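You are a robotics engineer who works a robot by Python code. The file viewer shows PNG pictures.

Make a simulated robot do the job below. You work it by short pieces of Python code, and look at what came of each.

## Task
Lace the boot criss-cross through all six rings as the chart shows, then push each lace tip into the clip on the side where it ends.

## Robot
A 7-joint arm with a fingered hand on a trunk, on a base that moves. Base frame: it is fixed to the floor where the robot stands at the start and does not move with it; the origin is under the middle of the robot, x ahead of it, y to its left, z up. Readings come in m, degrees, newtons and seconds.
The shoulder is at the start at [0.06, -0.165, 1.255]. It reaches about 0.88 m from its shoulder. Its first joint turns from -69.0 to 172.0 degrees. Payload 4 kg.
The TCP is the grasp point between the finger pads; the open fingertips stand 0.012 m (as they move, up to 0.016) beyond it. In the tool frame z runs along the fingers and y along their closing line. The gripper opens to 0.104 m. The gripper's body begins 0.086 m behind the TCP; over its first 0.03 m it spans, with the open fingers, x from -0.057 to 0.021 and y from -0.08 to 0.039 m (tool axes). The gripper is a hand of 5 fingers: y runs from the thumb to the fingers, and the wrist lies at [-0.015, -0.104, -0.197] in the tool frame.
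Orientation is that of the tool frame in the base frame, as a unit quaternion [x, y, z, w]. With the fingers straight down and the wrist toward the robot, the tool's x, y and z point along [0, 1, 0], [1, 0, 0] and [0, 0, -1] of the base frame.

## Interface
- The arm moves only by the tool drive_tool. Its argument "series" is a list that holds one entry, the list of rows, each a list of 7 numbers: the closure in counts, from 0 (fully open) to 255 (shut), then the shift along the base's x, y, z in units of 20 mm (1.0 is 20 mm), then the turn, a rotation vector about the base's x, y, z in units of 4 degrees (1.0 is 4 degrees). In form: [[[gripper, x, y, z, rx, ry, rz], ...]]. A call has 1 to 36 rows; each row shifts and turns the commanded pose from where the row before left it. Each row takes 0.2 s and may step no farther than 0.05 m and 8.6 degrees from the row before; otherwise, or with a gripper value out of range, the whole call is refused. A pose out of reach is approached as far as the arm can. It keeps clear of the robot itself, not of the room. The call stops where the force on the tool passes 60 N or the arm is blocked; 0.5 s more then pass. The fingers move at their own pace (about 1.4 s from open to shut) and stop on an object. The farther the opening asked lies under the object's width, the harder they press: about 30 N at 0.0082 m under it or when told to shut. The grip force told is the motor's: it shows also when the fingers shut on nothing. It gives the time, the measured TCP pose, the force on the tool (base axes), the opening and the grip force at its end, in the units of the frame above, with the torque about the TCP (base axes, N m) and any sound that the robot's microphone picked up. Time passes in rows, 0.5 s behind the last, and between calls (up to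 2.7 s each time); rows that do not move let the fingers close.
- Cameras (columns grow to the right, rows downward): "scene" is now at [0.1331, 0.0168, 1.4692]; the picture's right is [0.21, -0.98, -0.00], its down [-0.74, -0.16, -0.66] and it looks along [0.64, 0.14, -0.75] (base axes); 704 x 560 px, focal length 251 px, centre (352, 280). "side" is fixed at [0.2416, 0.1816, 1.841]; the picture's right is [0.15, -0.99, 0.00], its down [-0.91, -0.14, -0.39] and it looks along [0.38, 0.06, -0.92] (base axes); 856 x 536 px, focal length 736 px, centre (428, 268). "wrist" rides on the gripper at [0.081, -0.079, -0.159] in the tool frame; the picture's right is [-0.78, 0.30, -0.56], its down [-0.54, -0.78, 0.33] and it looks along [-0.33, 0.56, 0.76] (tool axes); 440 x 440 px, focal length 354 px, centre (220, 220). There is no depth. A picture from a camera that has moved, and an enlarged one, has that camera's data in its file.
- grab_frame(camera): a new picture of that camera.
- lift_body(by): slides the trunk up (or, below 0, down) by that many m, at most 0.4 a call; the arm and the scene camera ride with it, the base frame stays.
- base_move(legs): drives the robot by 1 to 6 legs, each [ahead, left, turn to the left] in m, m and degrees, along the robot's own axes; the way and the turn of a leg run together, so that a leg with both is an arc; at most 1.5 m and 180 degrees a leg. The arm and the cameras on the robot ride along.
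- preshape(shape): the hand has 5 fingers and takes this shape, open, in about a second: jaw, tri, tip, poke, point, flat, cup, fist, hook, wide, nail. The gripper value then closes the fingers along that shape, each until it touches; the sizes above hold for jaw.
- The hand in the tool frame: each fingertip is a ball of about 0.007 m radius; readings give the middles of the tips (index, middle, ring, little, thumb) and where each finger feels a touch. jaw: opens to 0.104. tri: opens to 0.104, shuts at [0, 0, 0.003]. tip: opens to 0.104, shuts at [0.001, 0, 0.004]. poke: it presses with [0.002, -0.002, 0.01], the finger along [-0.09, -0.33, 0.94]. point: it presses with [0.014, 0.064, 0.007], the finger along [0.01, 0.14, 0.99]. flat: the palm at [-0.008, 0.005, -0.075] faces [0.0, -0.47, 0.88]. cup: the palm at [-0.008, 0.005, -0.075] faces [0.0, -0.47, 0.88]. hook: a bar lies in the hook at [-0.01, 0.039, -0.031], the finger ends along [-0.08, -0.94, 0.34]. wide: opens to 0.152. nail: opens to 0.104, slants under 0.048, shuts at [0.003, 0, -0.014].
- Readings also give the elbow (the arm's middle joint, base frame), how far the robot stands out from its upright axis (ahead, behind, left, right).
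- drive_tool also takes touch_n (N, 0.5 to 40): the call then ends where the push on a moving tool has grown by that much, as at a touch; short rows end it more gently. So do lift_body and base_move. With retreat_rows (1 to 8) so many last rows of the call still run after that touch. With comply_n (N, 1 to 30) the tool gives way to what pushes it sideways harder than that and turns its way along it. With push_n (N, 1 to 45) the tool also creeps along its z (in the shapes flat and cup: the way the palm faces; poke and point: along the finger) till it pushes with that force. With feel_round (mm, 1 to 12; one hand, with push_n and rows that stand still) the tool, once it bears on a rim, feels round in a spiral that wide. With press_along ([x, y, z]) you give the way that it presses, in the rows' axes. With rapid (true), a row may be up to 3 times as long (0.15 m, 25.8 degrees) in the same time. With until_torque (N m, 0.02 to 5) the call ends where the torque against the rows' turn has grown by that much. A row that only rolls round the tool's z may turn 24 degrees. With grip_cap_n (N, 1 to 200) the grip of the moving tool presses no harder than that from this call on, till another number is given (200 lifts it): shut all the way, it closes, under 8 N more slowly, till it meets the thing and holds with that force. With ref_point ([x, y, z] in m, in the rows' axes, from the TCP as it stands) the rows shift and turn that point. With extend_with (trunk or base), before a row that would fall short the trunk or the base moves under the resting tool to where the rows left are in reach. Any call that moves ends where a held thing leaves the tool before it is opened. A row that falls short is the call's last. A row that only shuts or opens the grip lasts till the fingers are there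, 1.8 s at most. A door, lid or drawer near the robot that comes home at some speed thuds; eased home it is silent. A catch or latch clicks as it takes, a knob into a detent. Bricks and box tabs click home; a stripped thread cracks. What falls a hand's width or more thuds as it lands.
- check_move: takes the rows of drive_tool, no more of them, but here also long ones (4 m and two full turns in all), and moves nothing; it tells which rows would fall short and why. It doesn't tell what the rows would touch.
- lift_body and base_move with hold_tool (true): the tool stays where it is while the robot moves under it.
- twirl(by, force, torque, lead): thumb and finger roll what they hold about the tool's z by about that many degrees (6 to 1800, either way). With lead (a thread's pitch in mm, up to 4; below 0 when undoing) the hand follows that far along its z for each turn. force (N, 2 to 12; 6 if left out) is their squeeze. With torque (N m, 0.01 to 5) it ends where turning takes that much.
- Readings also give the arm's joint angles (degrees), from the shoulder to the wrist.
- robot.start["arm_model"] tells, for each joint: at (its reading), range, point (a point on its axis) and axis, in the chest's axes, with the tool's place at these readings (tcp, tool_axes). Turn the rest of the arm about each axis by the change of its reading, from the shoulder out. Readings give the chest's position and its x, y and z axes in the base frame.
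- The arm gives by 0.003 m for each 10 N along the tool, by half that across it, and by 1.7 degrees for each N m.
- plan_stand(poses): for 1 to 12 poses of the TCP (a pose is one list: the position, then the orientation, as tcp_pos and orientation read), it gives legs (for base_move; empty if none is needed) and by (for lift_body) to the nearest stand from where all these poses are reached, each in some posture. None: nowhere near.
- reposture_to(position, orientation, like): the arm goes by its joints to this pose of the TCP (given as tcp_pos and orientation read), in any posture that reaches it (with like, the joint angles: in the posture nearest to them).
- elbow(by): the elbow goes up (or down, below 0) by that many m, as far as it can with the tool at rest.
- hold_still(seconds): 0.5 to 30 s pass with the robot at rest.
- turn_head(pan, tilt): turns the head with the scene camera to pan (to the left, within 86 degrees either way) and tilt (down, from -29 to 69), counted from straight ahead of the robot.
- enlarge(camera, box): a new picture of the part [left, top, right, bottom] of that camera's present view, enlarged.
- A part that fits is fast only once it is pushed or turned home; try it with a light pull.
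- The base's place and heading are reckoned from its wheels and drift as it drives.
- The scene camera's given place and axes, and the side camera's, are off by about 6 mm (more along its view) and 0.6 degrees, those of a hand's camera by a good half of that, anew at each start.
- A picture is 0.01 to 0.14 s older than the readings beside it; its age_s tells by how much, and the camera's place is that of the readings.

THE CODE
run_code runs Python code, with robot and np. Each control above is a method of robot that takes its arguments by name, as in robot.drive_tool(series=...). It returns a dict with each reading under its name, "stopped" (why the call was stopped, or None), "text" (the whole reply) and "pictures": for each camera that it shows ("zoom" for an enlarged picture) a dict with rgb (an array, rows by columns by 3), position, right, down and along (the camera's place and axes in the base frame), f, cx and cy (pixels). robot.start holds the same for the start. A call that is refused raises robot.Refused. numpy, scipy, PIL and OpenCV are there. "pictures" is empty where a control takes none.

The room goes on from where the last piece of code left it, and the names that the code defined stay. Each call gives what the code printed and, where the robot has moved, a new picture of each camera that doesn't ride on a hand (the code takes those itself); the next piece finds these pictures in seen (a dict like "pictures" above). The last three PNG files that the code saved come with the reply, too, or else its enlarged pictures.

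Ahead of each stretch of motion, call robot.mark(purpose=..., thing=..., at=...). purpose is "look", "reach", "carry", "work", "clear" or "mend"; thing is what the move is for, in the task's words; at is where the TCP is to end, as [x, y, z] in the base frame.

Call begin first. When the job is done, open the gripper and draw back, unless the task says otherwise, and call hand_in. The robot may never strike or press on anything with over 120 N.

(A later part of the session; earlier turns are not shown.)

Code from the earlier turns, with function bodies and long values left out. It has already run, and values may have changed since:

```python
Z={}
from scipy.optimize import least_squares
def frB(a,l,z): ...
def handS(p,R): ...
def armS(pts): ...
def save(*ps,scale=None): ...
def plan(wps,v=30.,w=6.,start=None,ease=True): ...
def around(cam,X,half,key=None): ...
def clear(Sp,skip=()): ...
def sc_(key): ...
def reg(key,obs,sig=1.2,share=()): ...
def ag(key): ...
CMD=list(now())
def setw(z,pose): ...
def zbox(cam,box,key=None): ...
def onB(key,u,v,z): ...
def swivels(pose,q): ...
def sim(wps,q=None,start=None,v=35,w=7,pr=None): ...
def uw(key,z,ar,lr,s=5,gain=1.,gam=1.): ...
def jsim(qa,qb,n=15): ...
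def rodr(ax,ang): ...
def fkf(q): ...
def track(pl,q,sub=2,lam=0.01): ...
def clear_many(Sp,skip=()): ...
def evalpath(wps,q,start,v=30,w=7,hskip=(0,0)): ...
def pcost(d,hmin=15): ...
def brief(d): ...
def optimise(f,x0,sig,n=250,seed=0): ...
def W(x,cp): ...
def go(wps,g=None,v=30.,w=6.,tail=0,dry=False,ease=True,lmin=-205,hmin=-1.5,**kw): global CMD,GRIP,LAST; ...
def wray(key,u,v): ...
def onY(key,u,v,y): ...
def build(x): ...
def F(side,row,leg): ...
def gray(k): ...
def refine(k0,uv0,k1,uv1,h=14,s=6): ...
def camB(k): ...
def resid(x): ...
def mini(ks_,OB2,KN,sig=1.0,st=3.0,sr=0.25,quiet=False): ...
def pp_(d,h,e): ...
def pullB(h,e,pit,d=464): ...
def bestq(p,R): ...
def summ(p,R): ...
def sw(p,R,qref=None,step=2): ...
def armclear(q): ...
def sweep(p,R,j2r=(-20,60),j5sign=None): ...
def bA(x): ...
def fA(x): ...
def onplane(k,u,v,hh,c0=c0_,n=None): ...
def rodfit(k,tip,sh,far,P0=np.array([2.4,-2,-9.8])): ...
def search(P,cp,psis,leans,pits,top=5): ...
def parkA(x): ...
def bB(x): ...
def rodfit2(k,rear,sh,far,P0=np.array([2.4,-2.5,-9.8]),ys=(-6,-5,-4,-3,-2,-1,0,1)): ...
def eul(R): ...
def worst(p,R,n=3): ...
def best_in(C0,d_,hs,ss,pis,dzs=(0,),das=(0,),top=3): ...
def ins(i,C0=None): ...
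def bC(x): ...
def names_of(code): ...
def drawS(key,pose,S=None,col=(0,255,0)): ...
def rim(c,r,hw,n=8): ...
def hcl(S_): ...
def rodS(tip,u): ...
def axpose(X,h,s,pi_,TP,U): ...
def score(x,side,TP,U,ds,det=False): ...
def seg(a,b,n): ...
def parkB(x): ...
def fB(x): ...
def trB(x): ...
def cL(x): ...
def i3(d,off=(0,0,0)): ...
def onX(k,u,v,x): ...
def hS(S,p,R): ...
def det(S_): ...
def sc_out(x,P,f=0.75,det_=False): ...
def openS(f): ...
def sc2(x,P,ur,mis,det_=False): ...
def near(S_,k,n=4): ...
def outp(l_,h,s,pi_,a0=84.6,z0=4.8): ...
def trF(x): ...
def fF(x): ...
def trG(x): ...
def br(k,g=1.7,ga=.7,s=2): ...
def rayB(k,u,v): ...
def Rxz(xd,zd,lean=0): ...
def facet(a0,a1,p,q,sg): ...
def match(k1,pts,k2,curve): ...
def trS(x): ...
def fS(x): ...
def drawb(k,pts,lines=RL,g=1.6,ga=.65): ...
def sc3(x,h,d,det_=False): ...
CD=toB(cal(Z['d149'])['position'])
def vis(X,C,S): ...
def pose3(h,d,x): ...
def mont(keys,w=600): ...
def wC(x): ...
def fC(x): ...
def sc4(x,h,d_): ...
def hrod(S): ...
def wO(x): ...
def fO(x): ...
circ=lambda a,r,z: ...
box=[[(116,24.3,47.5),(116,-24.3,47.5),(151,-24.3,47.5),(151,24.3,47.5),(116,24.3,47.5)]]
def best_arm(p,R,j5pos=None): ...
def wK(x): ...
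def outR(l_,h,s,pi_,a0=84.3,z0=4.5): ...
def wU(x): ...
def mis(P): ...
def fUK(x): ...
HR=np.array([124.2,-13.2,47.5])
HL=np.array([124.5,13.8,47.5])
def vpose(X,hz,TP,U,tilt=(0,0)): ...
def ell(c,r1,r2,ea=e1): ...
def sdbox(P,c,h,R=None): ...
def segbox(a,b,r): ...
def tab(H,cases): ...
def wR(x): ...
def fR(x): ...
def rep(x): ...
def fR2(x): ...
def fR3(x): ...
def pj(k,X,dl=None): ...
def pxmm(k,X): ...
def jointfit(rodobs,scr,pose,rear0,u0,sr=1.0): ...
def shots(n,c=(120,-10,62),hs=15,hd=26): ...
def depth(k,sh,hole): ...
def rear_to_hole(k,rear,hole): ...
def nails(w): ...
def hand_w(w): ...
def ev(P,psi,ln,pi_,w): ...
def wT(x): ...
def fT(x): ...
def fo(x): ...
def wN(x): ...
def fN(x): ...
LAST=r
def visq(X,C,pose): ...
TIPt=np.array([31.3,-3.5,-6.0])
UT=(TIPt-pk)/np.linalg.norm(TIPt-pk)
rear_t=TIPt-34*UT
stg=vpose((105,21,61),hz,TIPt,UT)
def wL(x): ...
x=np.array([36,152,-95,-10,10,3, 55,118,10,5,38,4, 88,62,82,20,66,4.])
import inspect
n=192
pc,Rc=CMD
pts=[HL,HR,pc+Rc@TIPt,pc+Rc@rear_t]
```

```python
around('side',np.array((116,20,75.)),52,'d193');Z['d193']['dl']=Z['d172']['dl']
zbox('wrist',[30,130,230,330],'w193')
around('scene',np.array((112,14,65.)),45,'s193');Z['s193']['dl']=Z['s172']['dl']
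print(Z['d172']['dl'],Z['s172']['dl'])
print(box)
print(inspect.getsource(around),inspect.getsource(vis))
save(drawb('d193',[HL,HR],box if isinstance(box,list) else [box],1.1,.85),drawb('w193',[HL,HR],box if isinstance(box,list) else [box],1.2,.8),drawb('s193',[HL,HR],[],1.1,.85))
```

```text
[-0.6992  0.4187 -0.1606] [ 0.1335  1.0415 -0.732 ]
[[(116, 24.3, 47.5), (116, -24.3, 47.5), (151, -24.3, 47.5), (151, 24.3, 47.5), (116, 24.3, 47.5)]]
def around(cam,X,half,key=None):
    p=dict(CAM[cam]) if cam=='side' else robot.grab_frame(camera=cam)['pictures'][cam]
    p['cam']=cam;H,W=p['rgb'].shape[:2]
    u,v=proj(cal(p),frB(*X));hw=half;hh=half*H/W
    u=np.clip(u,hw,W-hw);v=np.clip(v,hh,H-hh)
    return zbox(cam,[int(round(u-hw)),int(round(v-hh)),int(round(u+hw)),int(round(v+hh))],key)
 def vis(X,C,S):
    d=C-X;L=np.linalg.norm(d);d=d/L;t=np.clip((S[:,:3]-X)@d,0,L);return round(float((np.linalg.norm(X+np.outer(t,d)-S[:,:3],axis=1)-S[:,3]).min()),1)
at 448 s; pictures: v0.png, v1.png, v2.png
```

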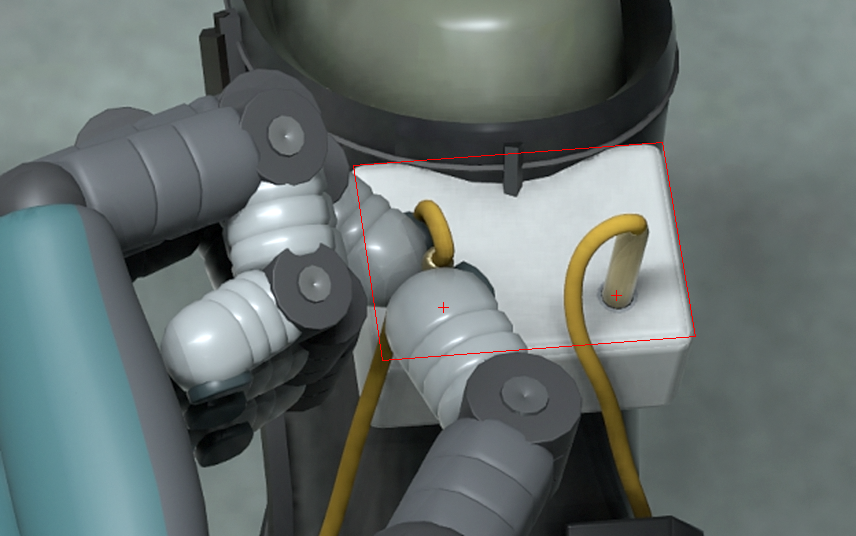

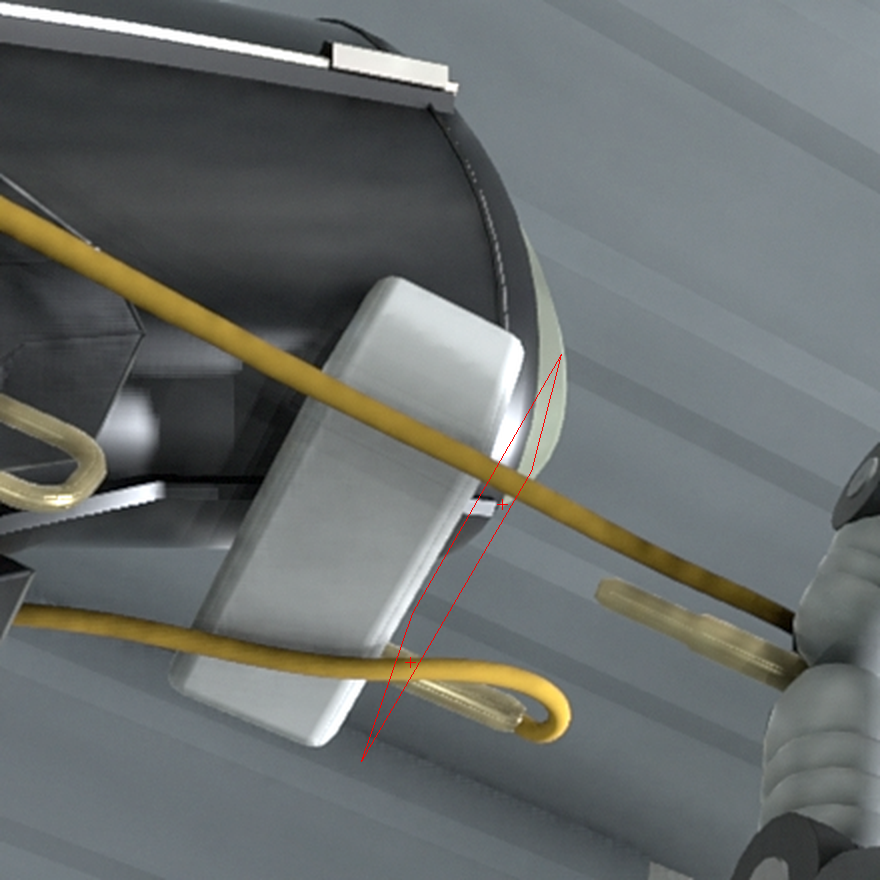

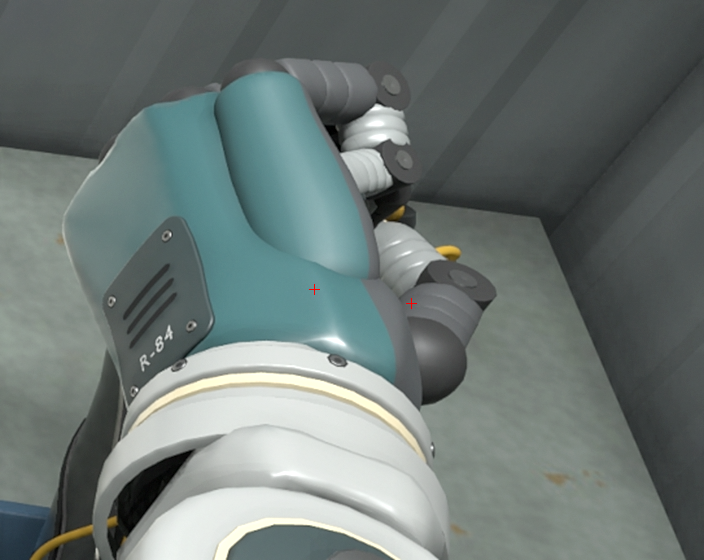

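```python
rodfit('w192b',(189,322),(349,392),(519,461))
zbox('wrist',[50,180,170,300],'w194')
zbox('wrist',[150,240,230,320],'w195')
around('side',np.array((116,18,92.)),14,'d194');Z['d194']['dl']=Z['d172']['dl']
save(br('w194',1.1,.85),br('w195',1.4,.8),br('d194',1.1,.85))
```

```text
y -6 tip [34. -6. -9.] u [ 0.991 -0.134  0.029] L 31.8 tip-sh 12.69
y -5 tip [33.3 -5.  -6.8] u [ 0.99  -0.105  0.099] L 31.2 tip-sh 12.53
y -4 tip [32.6 -4.  -4.7] u [ 0.983 -0.074  0.17 ] L 30.7 tip-sh 12.43
y -3 tip [31.9 -3.  -2.6] u [ 0.969 -0.042  0.242] L 30.4 tip-sh 12.41
y -2 tip [31.2 -2.  -0.4] u [ 0.949 -0.009  0.314] L 30.3 tip-sh 12.47
y -1 tip [30.5 -1.   1.7] u [0.923 0.024 0.383] L 30.4 tip-sh 12.61
y 0 tip [29.8  0.   3.9] u [0.892 0.056 0.449] L 30.7 tip-sh 12.83
y 1 tip [29.1  1.   6. ] u [0.855 0.087 0.511] L 31.2 tip-sh 13.14
y 2 tip [28.4  2.   8.2] u [0.815 0.117 0.567] L 31.9 tip-sh 13.52
P [ 2.4409 -1.7234 -9.9158]
at 448 s; pictures: v0.png, v1.png, v2.png
```

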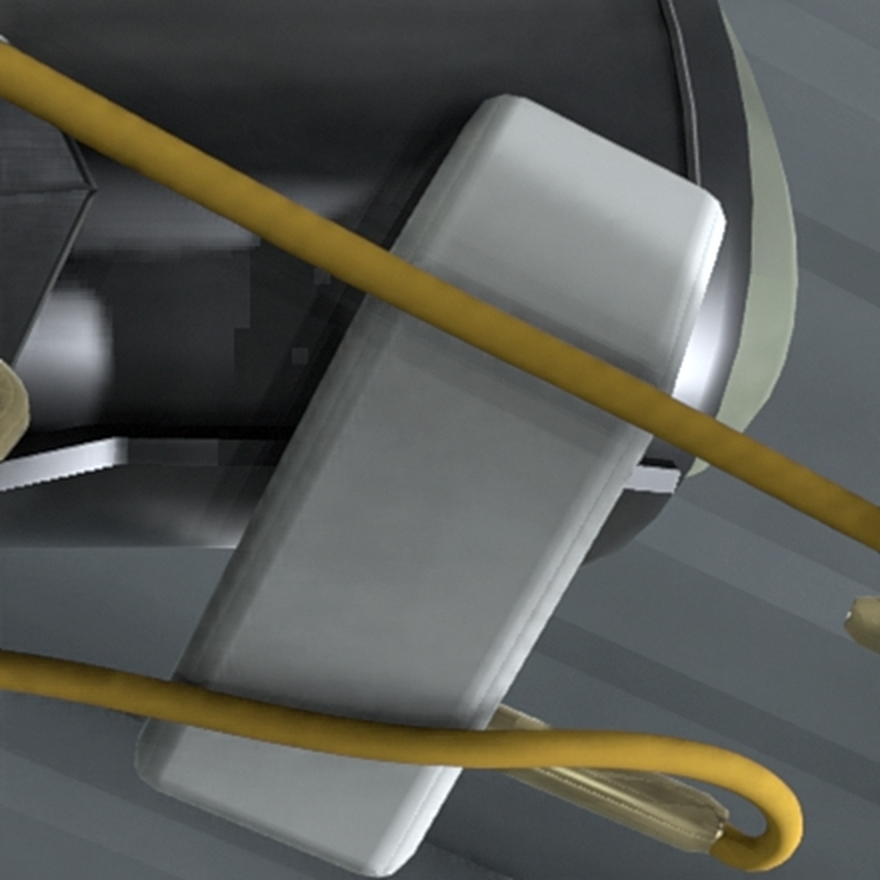

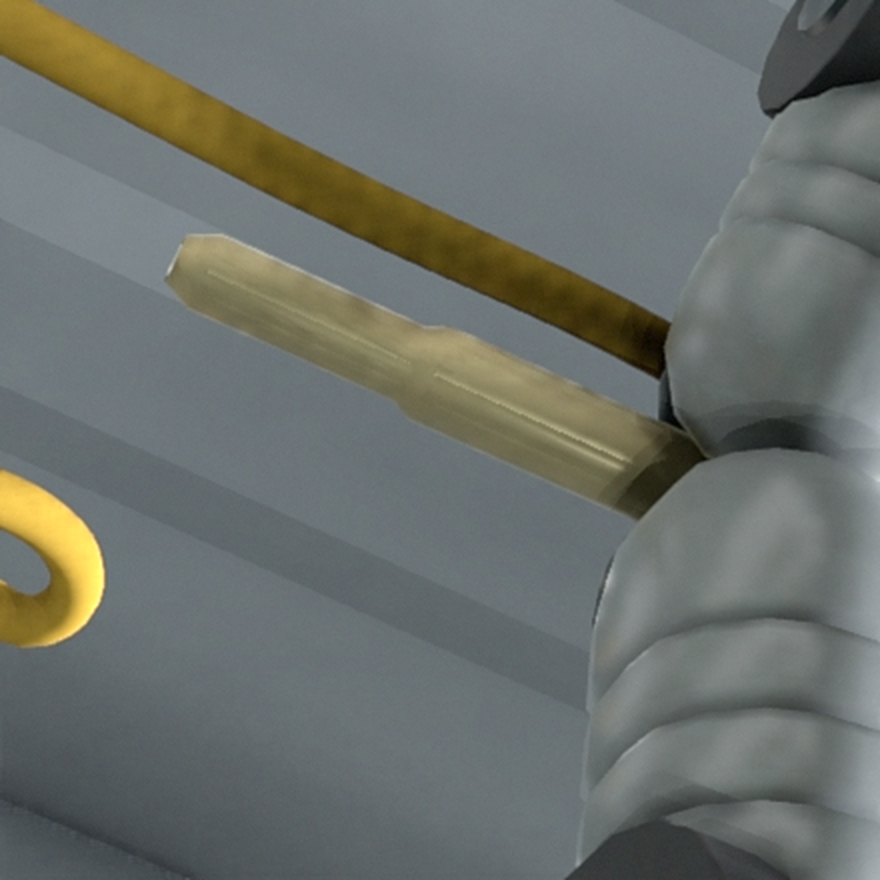

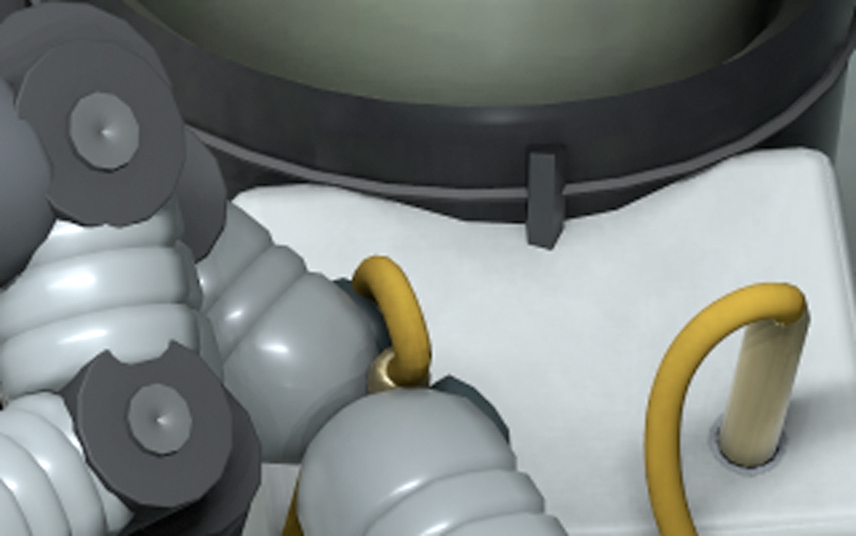

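```python
from scipy.ndimage import map_coordinates, gaussian_filter
def edgepts(k,segs,half=9,n=7):
    s=sc_(k);im=gaussian_filter(Z[k]['rgb'].astype(float).mean(2),0.8);out=[]
    for a,b in segs:
        a=np.array(a,float);b=np.array(b,float);t=(b-a)/np.linalg.norm(b-a);nn=np.array([-t[1],t[0]])
        for f in np.linspace(0,1,n):
            c=a+f*(b-a);ds=np.arange(-half,half+.01,.25)
            prof=np.mean([map_coordinates(im,[((c+o*t)[1]+ds*nn[1])/s-.5+.5/s*0,((c+o*t)[0]+ds*nn[0])/s-.5+.5/s*0],order=1) for o in (-4,-2,0,2,4)],0)
            g=np.abs(np.gradient(prof));i=g.argmax();out.append(c+ds[i]*nn)
    return np.array(out)
def raybox(o,d,lo,hi):
    t=np.linalg.norm((lo+hi)/2-o)+np.linspace(-45,45,901);P=o+np.outer(t,d/np.linalg.norm(d));q=np.maximum(lo-P,P-hi)
    return (np.linalg.norm(np.maximum(q,0),axis=1)+np.minimum(q.max(1),0)).min()
segs194=[((530,101),(700,183)),((165,793),(360,872)),((718,250),(685,355)),((640,455),(500,700)),((450,785),(415,845)),((475,120),(410,225)),((355,320),(185,660))]
ep=edgepts('w194',segs194)
def boxfit(k,ep,prior=np.zeros(3),extra=()):
    rays=[rayB(k,*p) for p in ep];ex=[(rayB(k,*uv),X) for X,uv in extra]
    def f(x):
        dl=x[:3];r=x[3];lo=np.array([116,-24.3,26])+r+np.array([x[4],-x[5],x[6]]);hi=np.array([151+x[7],24.3+x[5],47.5])-r
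        res=[(raybox(o+dl,d,lo,hi)-r)/0.2 for o,d in rays]
        for (o,d),X in ex:
            v=np.array(X)-o-dl;res+=list((v-d*(v@d)/(d@d))/0.4)
        return np.r_[res,(dl-prior)/5,(r-2)/1,x[4]/.3,x[5]/.2,x[6]/1,x[7]/1]
    so=least_squares(f,np.r_[prior,2,0,0,0,0],loss='soft_l1',diff_step=None,x_scale=1.0);C=np.linalg.inv(so.jac.T@so.jac)
    print(np.round(so.x,2),'+-',np.round(np.sqrt(np.diag(C)),2));print(np.round(so.fun*0.2,2));return so.x
print(sc_('w194'),Z['w194']['rgb'].shape)
xx=boxfit('w194',ep,np.array([0,0,3.]))
print('cam',rayB('w194',440,440))
im=br('w194',1.1,.85)
print(type(im))
```

```text
2 (440, 440, 3)
[ 4.78 -1.7   4.96  2.19 -0.08 -0.01 -0.02  1.15] +- [2.69 1.8  0.23 0.85 0.31 0.19 0.29 1.18]
[ 0.02  0.05 -0.   -0.01  0.02  0.03 -0.02 -0.05 -0.04 -0.01 -0.01 -0.03 -0.01  0.18 -0.01 -0.02 -0.02 -0.   -0.67 -0.08 -0.07  0.08  0.05  0.02  0.03  0.02  0.01 -0.    0.03  0.03  0.02  0.03  0.03
  0.02  0.02 -0.11 -0.01 -0.02  0.03  0.04  0.03  0.04  0.04  0.04  0.06  0.03 -0.04 -0.04 -0.14  0.19 -0.07  0.08  0.04 -0.06 -0.01 -0.    0.23]
cam (array([-50.2365, 111.7668,  25.5576]), array([ 0.8581, -0.513 ,  0.0226]))
<class 'PIL.Image.Image'>
at 448 s; pictures: none, as the robot has not moved
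```

```python
def fullfit(rodobs,eps,pose,rear0,u0,dl0,P=np.array([2.4,-1.9,-9.9]),sp=1.0,su=0.15,extra=(),sdl=4.):
    pc,Rc=pose
    rays=[rayB(k,*p) for k,ep in eps for p in ep]
    def f(x):
        dl=x[:3];r0=x[3:6];u=x[6:9]/np.linalg.norm(x[6:9]);r=x[9]
        v=P-r0;res=[(dl-dl0)/sdl,(v-u*(v@u))/sp,[np.linalg.norm(x[6:9])-1],(u-u0)/su,[(r-2.2)/.5,x[10]/.3,x[11]/.2,x[12]/1,x[13]/1]]
        lo=np.array([116,-24.3,26])+r+np.array([x[10],-x[11],x[12]]);hi=np.array([151+x[13],24.3+x[11],47.5])-r
        res.append([np.clip((raybox(o+dl,d,lo,hi)-r)/0.3,-1.5,1.5) if 0 else (raybox(o+dl,d,lo,hi)-r)/0.35 for o,d in rays])
        def e(k,Xt,uv):
            X=pc+dl+Rc@Xt;return (pj(k,X,dl if k[0]=='w' else None)-uv)/pxmm(k,X)
        for k,s,uv in rodobs:
            if s is None:
                a=e(k,r0+10*u,uv);b=e(k,r0+30*u,uv);t=(b-a)/np.linalg.norm(b-a);res.append([(a[0]*t[1]-a[1]*t[0])/0.15])
            else: res.append(e(k,r0+s*u,uv)/0.25)
        for k,X,uv in extra: res.append((pj(k,np.array(X,float),dl)-uv)/pxmm(k,np.array(X,float))/0.3)
        return np.concatenate(res)
    so=least_squares(f,np.r_[dl0,rear0,u0,2.2,0,0,0,0]);x=so.x;u=x[6:9]/np.linalg.norm(x[6:9]);C=np.linalg.inv(so.jac.T@so.jac)
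    def wt(x): return pc+x[:3]+Rc@(x[3:6]+34*x[6:9]/np.linalg.norm(x[6:9]))
    J=np.array([(wt(x+1e-4*np.eye(len(x))[i])-wt(x))/1e-4 for i in range(len(x))]).T
    print('dl',np.round(x[:3],2),'+-',np.round(np.sqrt(np.diag(C))[:3],2),'rear',np.round(x[3:6],2),'u',np.round(u,3),'tip',np.round(x[3:6]+34*u,2),'box',np.round(x[9:],2),'rms',np.round(np.sqrt(np.mean(so.fun**2)),2),'max',np.round(np.abs(so.fun).max(),1))
    print('world rear',np.round(pc+x[:3]+Rc@x[3:6],2),'tip',np.round(wt(x),2),'+-',np.round(np.sqrt(np.diag(J@C@J.T)),2),'dir',np.round(Rc@u,3))
    return x[:3],x[3:6],u
ep2=np.delete(ep,[13,18],0)
ro=[('w195',34,(174,258)),('w195',21,(424,367)),('w195',None,(640,463)),('w195',None,(300,313)),('d194',0,(396,372))]
dl,rr,uu=fullfit(ro,[('w194',ep2)],CMD,rear_t,UT,np.array([0,1,3.]))
print(rear_t,UT,TIPt)
```

```text
dl [-0.13  1.39  4.53] +- [0.88 0.55 0.11] rear [  0.34  -2.28 -11.28] u [ 0.993 -0.104  0.065] tip [34.09 -5.8  -9.07] box [ 1.45 -0.25  0.28 -0.55  1.9 ] rms 0.43 max 1.9
world rear [103.85  23.14  96.93] tip [101.11  23.9   63.05] +- [2.63 1.59 0.55] dir [-0.081  0.022 -0.996]
[ -2.3653  -1.7527 -10.4266] [ 0.9902 -0.0514  0.1302] [31.3 -3.5 -6. ]
at 448 s; pictures: none, as the robot has not moved
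```

```python
TIPt=np.array([33.2,-4.8,-6.6]);UT=np.array([0.988,-0.09,0.125]);UT/=np.linalg.norm(UT);rear_t=TIPt-34*UT
print(rear_t)
dlL=np.array([-0.13,1.39,4.53])
pc,Rc=CMD
S=handS(pc+dlL,Rc);print('now vis tip',vis(pc+dlL+Rc@TIPt,CD,S),'hole',vis(HL,CD,S))
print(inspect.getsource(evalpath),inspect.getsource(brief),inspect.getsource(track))
for h in (-60,-54,-48,-42,-36,-30,-24):
    hv=vpose(HL+[0,0,6],h,TIPt,UT);en=vpose(HL-[0,0,15],h,TIPt,UT)
    pl=plan([hv,en],20,6,start=tuple(CMD));o,P_=track(pl,LAST['joint angles'])
    S=handS(*hv);S2=handS(*en)
    print(h,'vis tip',vis(HL+[0,0,6],CD,S),'hole',vis(HL,CD,S),'clear end',clear(S2),'q',np.round(o[-1,:10]),'margin',round(o[:,10].min()),'arm',min(clear(armS(x_),('wall',)) for x_ in P_[::2]))
```

```text
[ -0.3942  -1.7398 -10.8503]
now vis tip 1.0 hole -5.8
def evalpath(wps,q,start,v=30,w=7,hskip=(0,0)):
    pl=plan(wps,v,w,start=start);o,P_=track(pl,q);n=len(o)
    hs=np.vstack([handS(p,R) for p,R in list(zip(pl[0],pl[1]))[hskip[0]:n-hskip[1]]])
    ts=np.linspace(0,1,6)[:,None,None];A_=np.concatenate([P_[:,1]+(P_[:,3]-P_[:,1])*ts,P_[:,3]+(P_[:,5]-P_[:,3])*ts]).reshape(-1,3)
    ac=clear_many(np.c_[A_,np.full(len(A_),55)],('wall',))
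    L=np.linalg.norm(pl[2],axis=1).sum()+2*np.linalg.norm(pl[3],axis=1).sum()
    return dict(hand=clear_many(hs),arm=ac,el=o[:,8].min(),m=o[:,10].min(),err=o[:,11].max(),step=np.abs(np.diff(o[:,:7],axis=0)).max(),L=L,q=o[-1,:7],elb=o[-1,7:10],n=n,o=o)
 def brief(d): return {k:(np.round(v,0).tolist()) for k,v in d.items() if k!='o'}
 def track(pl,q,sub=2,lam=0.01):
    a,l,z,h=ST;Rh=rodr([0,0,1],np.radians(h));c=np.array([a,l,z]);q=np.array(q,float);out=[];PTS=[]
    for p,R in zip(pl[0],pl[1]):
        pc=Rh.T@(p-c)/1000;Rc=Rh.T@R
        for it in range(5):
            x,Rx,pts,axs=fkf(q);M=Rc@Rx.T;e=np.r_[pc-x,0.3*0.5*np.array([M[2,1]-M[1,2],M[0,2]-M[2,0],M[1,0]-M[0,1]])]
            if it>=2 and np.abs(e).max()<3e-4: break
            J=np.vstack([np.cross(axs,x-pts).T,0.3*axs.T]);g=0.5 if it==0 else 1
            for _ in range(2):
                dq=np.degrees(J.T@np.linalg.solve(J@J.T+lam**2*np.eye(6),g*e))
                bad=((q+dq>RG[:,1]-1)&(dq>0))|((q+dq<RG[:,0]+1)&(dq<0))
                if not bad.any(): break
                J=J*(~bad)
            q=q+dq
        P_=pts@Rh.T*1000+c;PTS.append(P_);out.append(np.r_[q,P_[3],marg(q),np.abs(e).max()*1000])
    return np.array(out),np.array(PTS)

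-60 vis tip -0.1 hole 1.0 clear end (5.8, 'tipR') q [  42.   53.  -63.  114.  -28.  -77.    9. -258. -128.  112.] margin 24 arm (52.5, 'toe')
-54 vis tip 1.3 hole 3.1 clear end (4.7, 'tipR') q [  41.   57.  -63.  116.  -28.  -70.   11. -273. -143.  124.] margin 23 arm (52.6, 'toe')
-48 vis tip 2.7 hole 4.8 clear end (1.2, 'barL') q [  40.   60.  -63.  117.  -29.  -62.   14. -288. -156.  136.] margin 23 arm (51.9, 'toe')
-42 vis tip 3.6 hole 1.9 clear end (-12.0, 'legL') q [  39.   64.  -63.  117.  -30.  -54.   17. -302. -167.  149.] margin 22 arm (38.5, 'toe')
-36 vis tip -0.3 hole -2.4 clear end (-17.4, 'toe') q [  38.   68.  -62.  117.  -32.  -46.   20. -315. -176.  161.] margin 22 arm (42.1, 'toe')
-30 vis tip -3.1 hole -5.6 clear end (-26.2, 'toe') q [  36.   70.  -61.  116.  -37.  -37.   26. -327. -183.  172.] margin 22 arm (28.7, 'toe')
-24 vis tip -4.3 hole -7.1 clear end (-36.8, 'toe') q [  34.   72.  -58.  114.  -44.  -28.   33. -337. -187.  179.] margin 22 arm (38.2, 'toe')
at 448 s; pictures: none, as the robot has not moved
```

```python
for k in ('w192','w192b','w193','w194','w195'): Z[k]['dl']=dlL
cv=match('d192',[(312,275),(297,335),(281,400),(262,470),(244,530)],'w193',[(790,618),(700,576),(520,485),(330,388),(140,285),(0,210)])
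for z in (98,101,104): print(z,onB('d192',375,88,z),onB('d192',402,130,z))
pc,Rc=CMD
around('side',np.array((70,25,10.)),60,'d196');Z['d196']['dl']=Z['d172']['dl']
zbox('wrist',[0,0,440,440],'w196');Z['w196']['dl']=dlL
save(drawb('d192',[pc+dlL+Rc@TIPt,pc+dlL+Rc@rear_t],[],1.1,.85),br('d196',1.5,.7),br('w196',1.4,.7))
```

```text
(312, 275) 0.01 0.98 [105.9  28.2  74.1]
(297, 335) 0.01 1.48 [105.7  28.5  62.9]
(281, 400) 0.02 2.01 [105.6  28.9  50.1]
(262, 470) 0.02 2.54 [104.5  29.7  37.8]
(244, 530) 0.01 2.99 [103.3  30.7  27.6]
98 [112.1  23.7  98. ] [107.3  21.7  98. ]
101 [110.3  24.3 101. ] [105.5  22.3 101. ]
104 [108.5  24.8 104. ] [103.7  22.9 104. ]
at 448 s; pictures: v0.png, v1.png, v2.png
```

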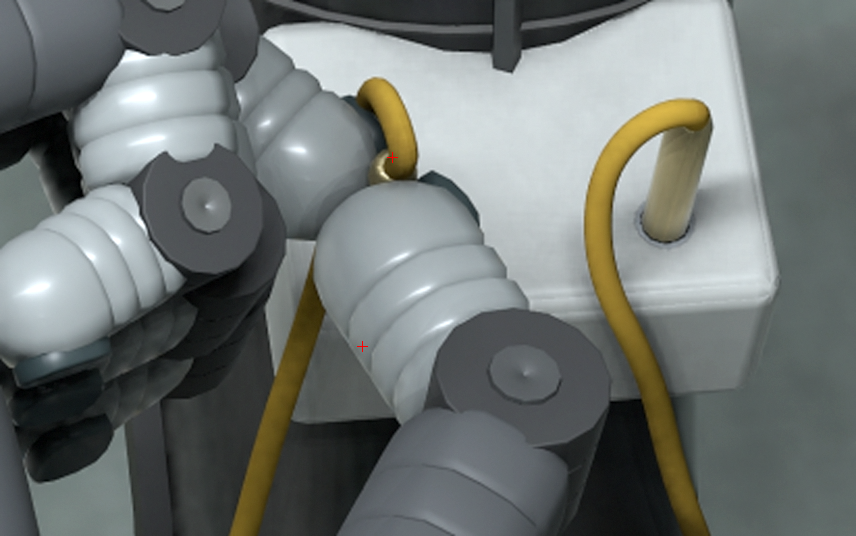

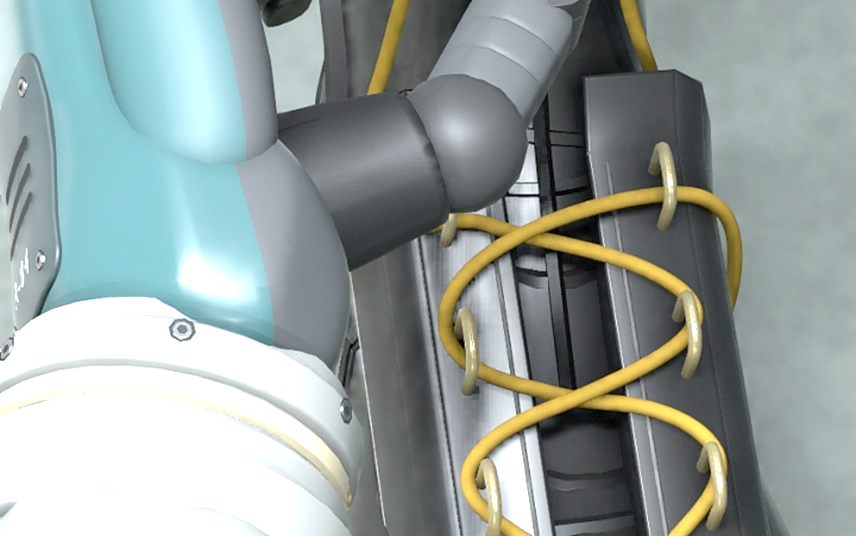

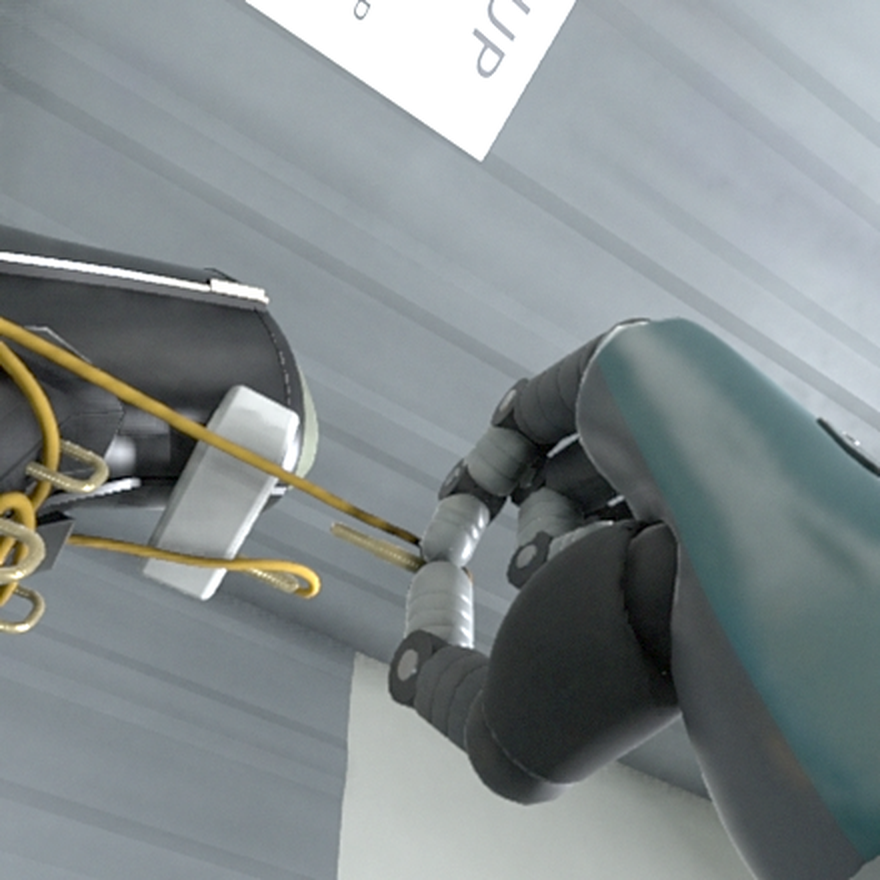

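```python
CMD[0]=CMD[0]+dlL
for k in ('w192','w192b','w193','w194','w195','w196'): pass
hz=-48.5
w1=vpose((114,18.5,60.5),-51,TIPt,UT);hovL=vpose(HL+[0,0,6.5],hz,TIPt,UT)
for D in (-6.5,4,10,15,18):
    for h in (-48.5,-51,-54):
        e=vpose(HL-[0,0,D],h,TIPt,UT);print(D,h,clear(handS(*e)),end=' | ')
    print()
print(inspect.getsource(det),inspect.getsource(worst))
_=go([w1,hovL],v=5,w=2,tail=1,dry=True)
```

```text
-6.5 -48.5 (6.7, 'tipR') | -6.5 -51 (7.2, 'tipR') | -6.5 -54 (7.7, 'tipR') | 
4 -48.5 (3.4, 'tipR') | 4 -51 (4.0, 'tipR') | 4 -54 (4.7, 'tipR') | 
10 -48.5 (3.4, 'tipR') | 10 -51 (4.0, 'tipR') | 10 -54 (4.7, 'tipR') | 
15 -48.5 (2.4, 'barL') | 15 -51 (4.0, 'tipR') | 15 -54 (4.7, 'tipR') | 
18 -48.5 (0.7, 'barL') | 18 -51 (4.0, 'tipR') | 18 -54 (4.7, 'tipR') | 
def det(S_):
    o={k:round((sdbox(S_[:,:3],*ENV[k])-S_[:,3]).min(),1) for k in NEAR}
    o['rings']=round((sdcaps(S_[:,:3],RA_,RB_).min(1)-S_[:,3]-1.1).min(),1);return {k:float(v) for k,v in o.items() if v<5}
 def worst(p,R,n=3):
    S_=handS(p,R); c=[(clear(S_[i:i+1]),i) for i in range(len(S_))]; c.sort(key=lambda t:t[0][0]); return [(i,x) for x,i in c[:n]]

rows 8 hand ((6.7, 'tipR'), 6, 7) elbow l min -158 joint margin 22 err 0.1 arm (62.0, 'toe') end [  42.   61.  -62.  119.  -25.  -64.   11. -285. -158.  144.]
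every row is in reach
at 448 s; pictures: scene, side
```

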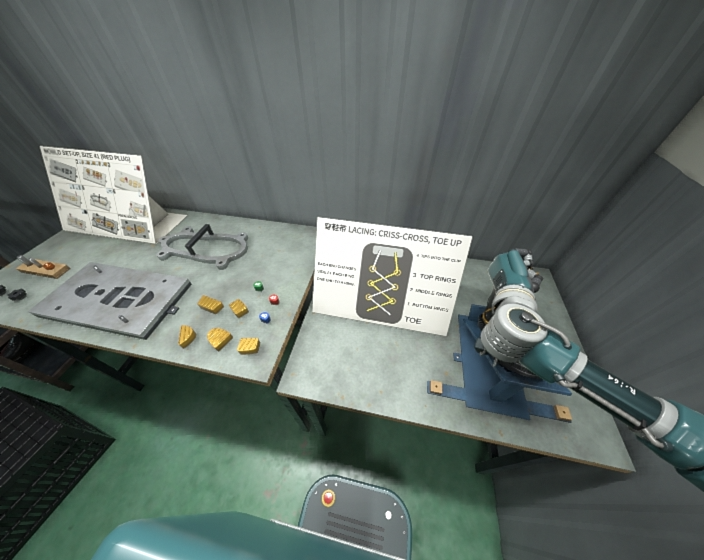

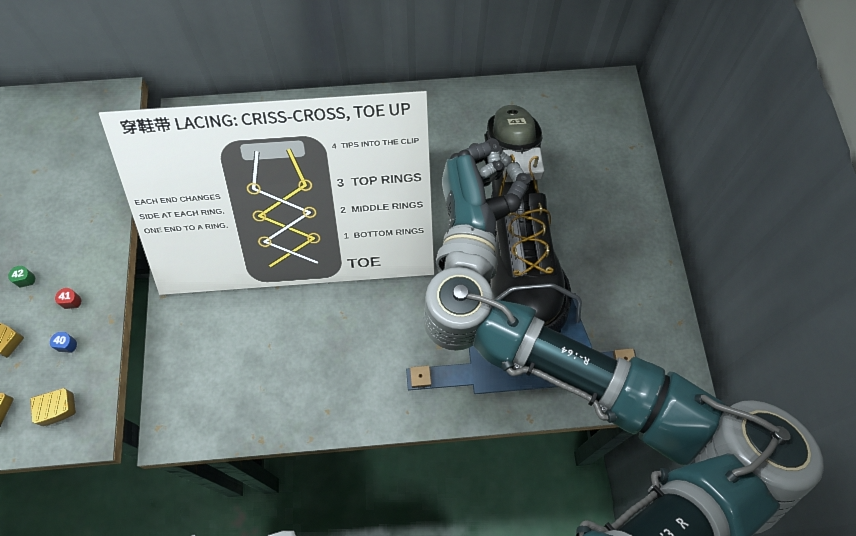

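```python
robot.mark(purpose="carry", thing="left lace tip over the left clip hole", at=[float(v) for v in frB(*hovL[0])])
r=go([w1,hovL],v=5,w=2,tail=1,hmin=3)
def shotsL(n):
    zbox('wrist',[110,170,350,410],'w%d'%n);zbox('wrist',[110,190,250,330],'w%db'%n);around('side',np.array((122,10,60.)),26,'d%d'%n);Z['d%d'%n]['dl']=Z['d172']['dl']
    pc,Rc=CMD;pts=[HL,HR,pc+Rc@TIPt,pc+Rc@rear_t]
    save(drawb('d%d'%n,pts,[],1.1,.85),br('w%db'%n,1.2,.8),br('d%d'%n,1.2,.8))
shotsL(197)
```

```text
rows 8 hand ((6.7, 'tipR'), 6, 7) elbow l min -158 joint margin 22 err 0.1 arm (62.0, 'toe') end [  42.   61.  -62.  119.  -25.  -64.   11. -285. -158.  144.]
t 449.5 stop None tcpB [134.9   4.1  81.3] F [0.2, 0.0, 0.5] w 0.0 gf 14.4 q [41.2, 60.5, -62.1, 118.1, -25.8, -63.7, 11.0] elbow [-287. -157.  141.] tips [0.0041, 0.004, -0.0134] [0.0032, -0.0093, -0.0148] chestz 1.2551
    touch: [[0.0022, -0.0004, -0.0089], -, -, -, [0.002, -0.0037, -0.0082]]
    joints allow a turn about the tool's z of: [200.0, -190.0]
read-cmd [ 1.98 -2.79 -5.16] [ 0.01  0.22 -0.02]
CMD reset to reading
at 450 s; pictures: scene, side, v0.png, v1.png, v2.png
```

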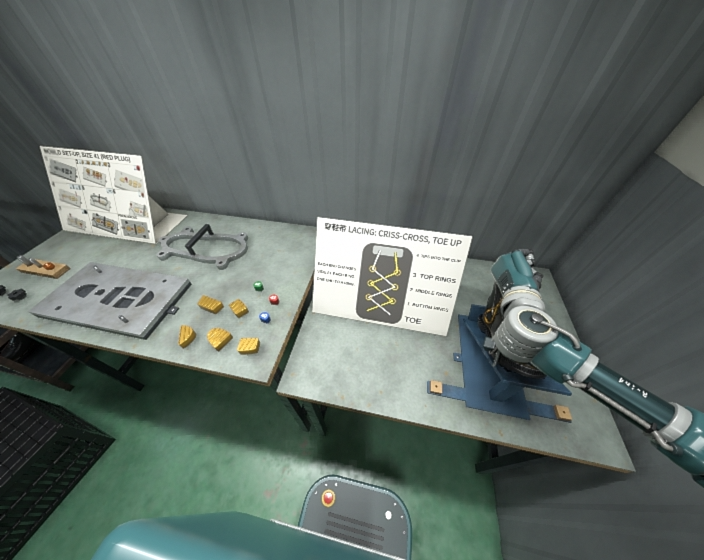

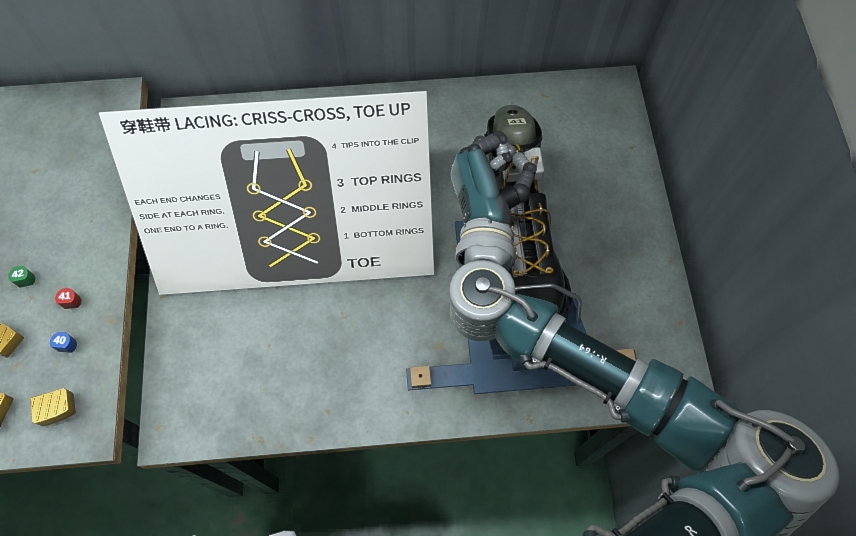

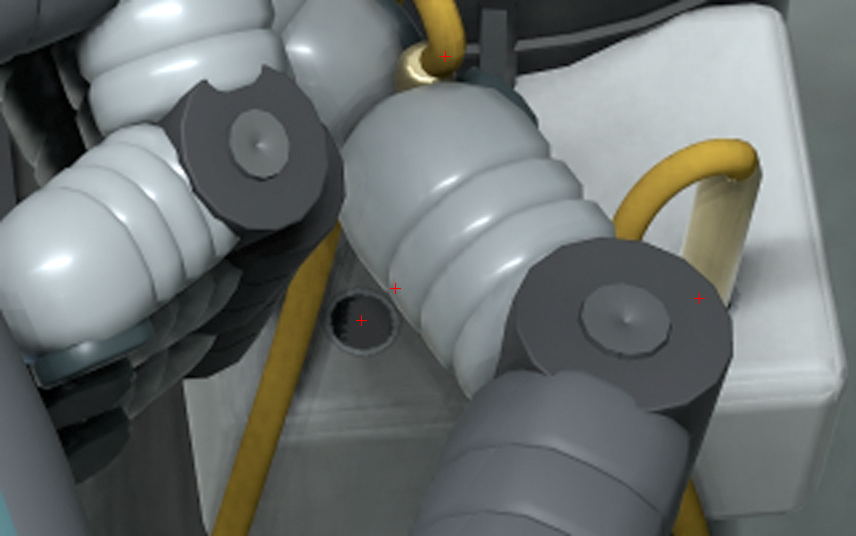

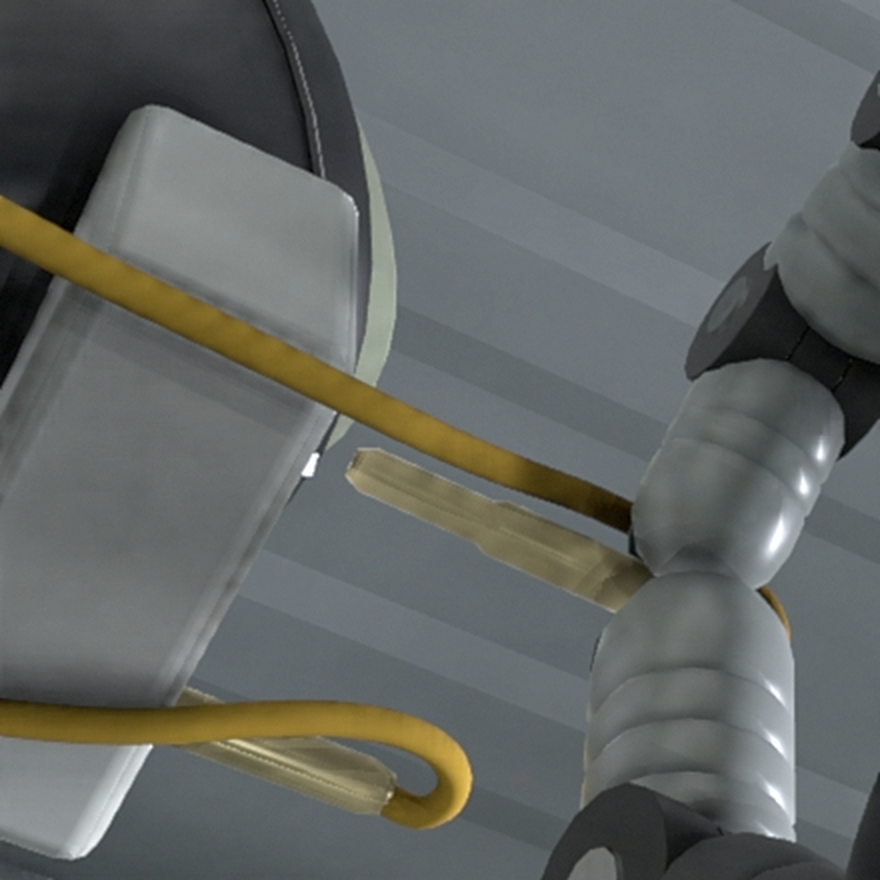

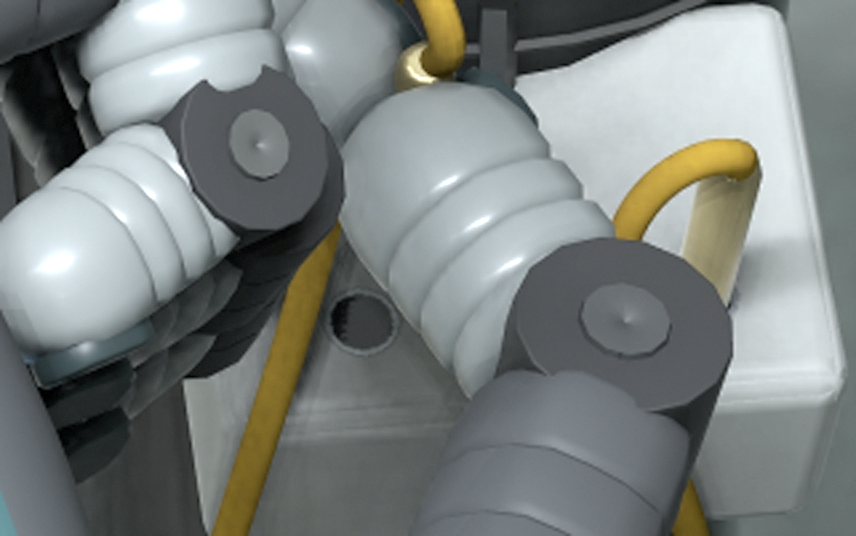

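```python
CMD=[hovL[0].copy(),hovL[1].copy()]
zbox('wrist',[80,195,210,335],'w198');zbox('wrist',[150,240,230,320],'w199')
around('side',np.array((124,12,72.)),20,'d198');Z['d198']['dl']=Z['d172']['dl']
print(Z['d198']['f'],Z['d198']['cx'],Z['d198']['cy'],Z['d197']['f'])
save(br('w198',1.2,.8),br('w199',1.4,.8),br('d198',1.3,.75))
```

```text
11781.2 -996.0 2036.0 11781.2
at 450 s; pictures: v0.png, v1.png, v2.png
```

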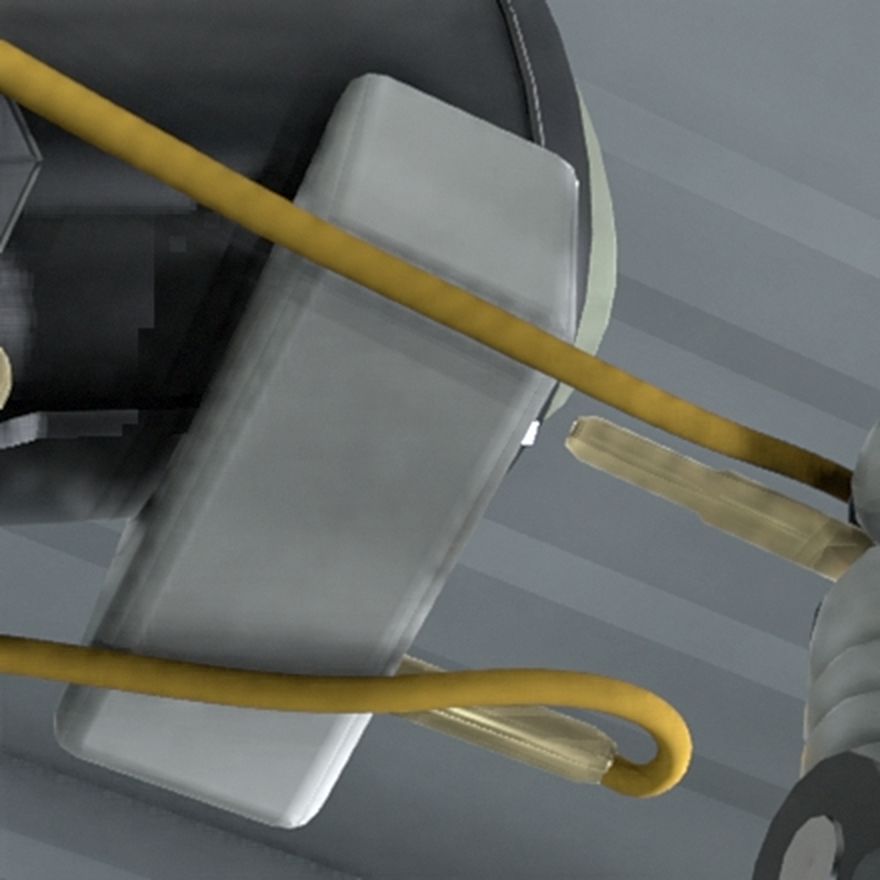

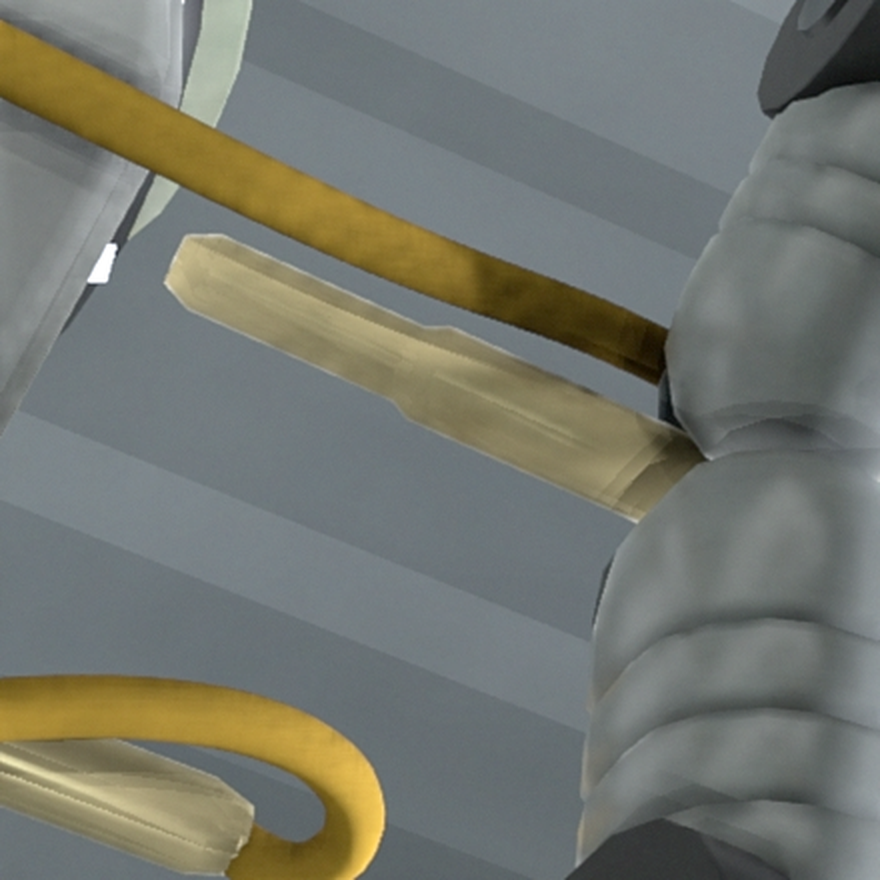

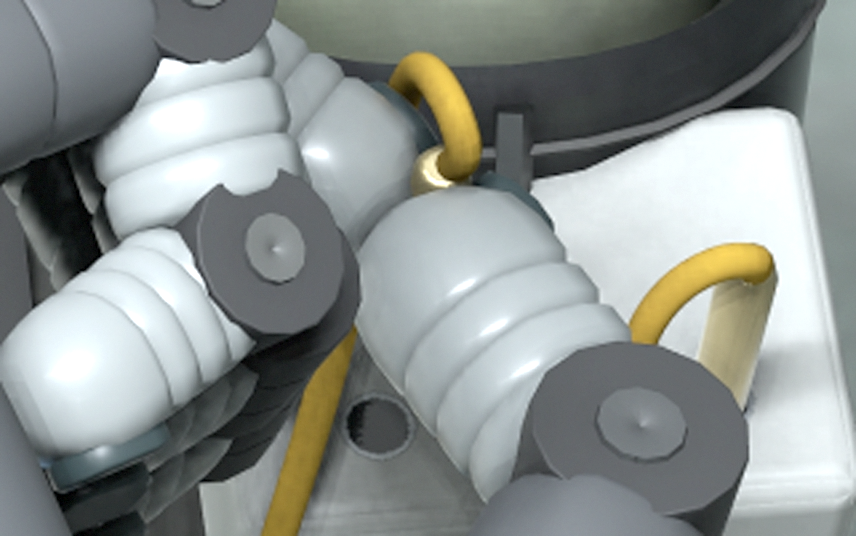

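```python
segs198=[((392,80),(550,155)),((85,762),(275,825)),((579,200),(576,325)),((545,405),(410,645)),((365,730),(325,795)),((340,100),(298,185)),((265,262),(95,625))]
ep198=edgepts('w198',segs198)
reg('d198',[(HL,(380,427))],sig=3)
ro=[('w199',34,(173,259)),('w199',21,(424,368)),('w199',None,(640,465)),('w199',None,(300,314)),('d198',0,(441,171))]
dl,rr,uu=fullfit(ro,[('w198',ep198)],CMD,rear_t,UT,np.array([0,0,-2.]))
pc,Rc=CMD
Z['w199']['dl']=dl;Z['w198']['dl']=dl
o,d=rayB('w199',173,259);d=d/np.linalg.norm(d)
t0=(pc+dl+Rc@TIPt-o)@d
cands=[o+d*(t0+s) for s in range(-4,13,2)]
for c in cands: print(np.round(c,1),np.round(pj('d198',c)),np.round(Rc.T@(c-pc-dl),1))
save(drawb('d198',cands+[HL],[],1.3,.75),drawb('w198',[HL,HR,HR+[0,0,20.5]],box,1.2,.8))
```

```text
d198 shift [-0.34  0.54 -0.3 ] res [-0.  0.]
dl [ 0.74 -0.6  -1.9 ] +- [0.85 0.47 0.18] rear [  0.25  -2.33 -11.33] u [ 0.992 -0.099  0.078] tip [33.98 -5.69 -8.68] box [ 1.58 -0.23  0.3   0.42  2.08] rms 0.74 max 2.3
world rear [124.47  13.27  85.47] tip [123.19  14.29  51.51] +- [3.02 1.45 0.64] dir [-0.038  0.03  -0.999]
[121.8  15.   51.2] [375. 434.] [ 34.4  -6.4 -10.1]
[123.5  14.1  51.6] [384. 411.] [33.9 -5.5 -8.3]
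[125.3  13.3  52. ] [392. 388.] [33.3 -4.7 -6.6]
[127.1  12.4  52.4] [400. 366.] [32.7 -3.9 -4.9]
[128.8  11.6  52.8] [408. 343.] [32.2 -3.1 -3.1]
[130.6  10.7  53.2] [416. 320.] [31.6 -2.3 -1.4]
[132.3   9.9  53.6] [425. 298.] [31.1 -1.5  0.4]
[134.1   9.   54.1] [433. 275.] [30.5 -0.7  2.1]
[135.9   8.2  54.5] [441. 252.] [29.9  0.1  3.8]
at 450 s; pictures: v0.png, v1.png
```

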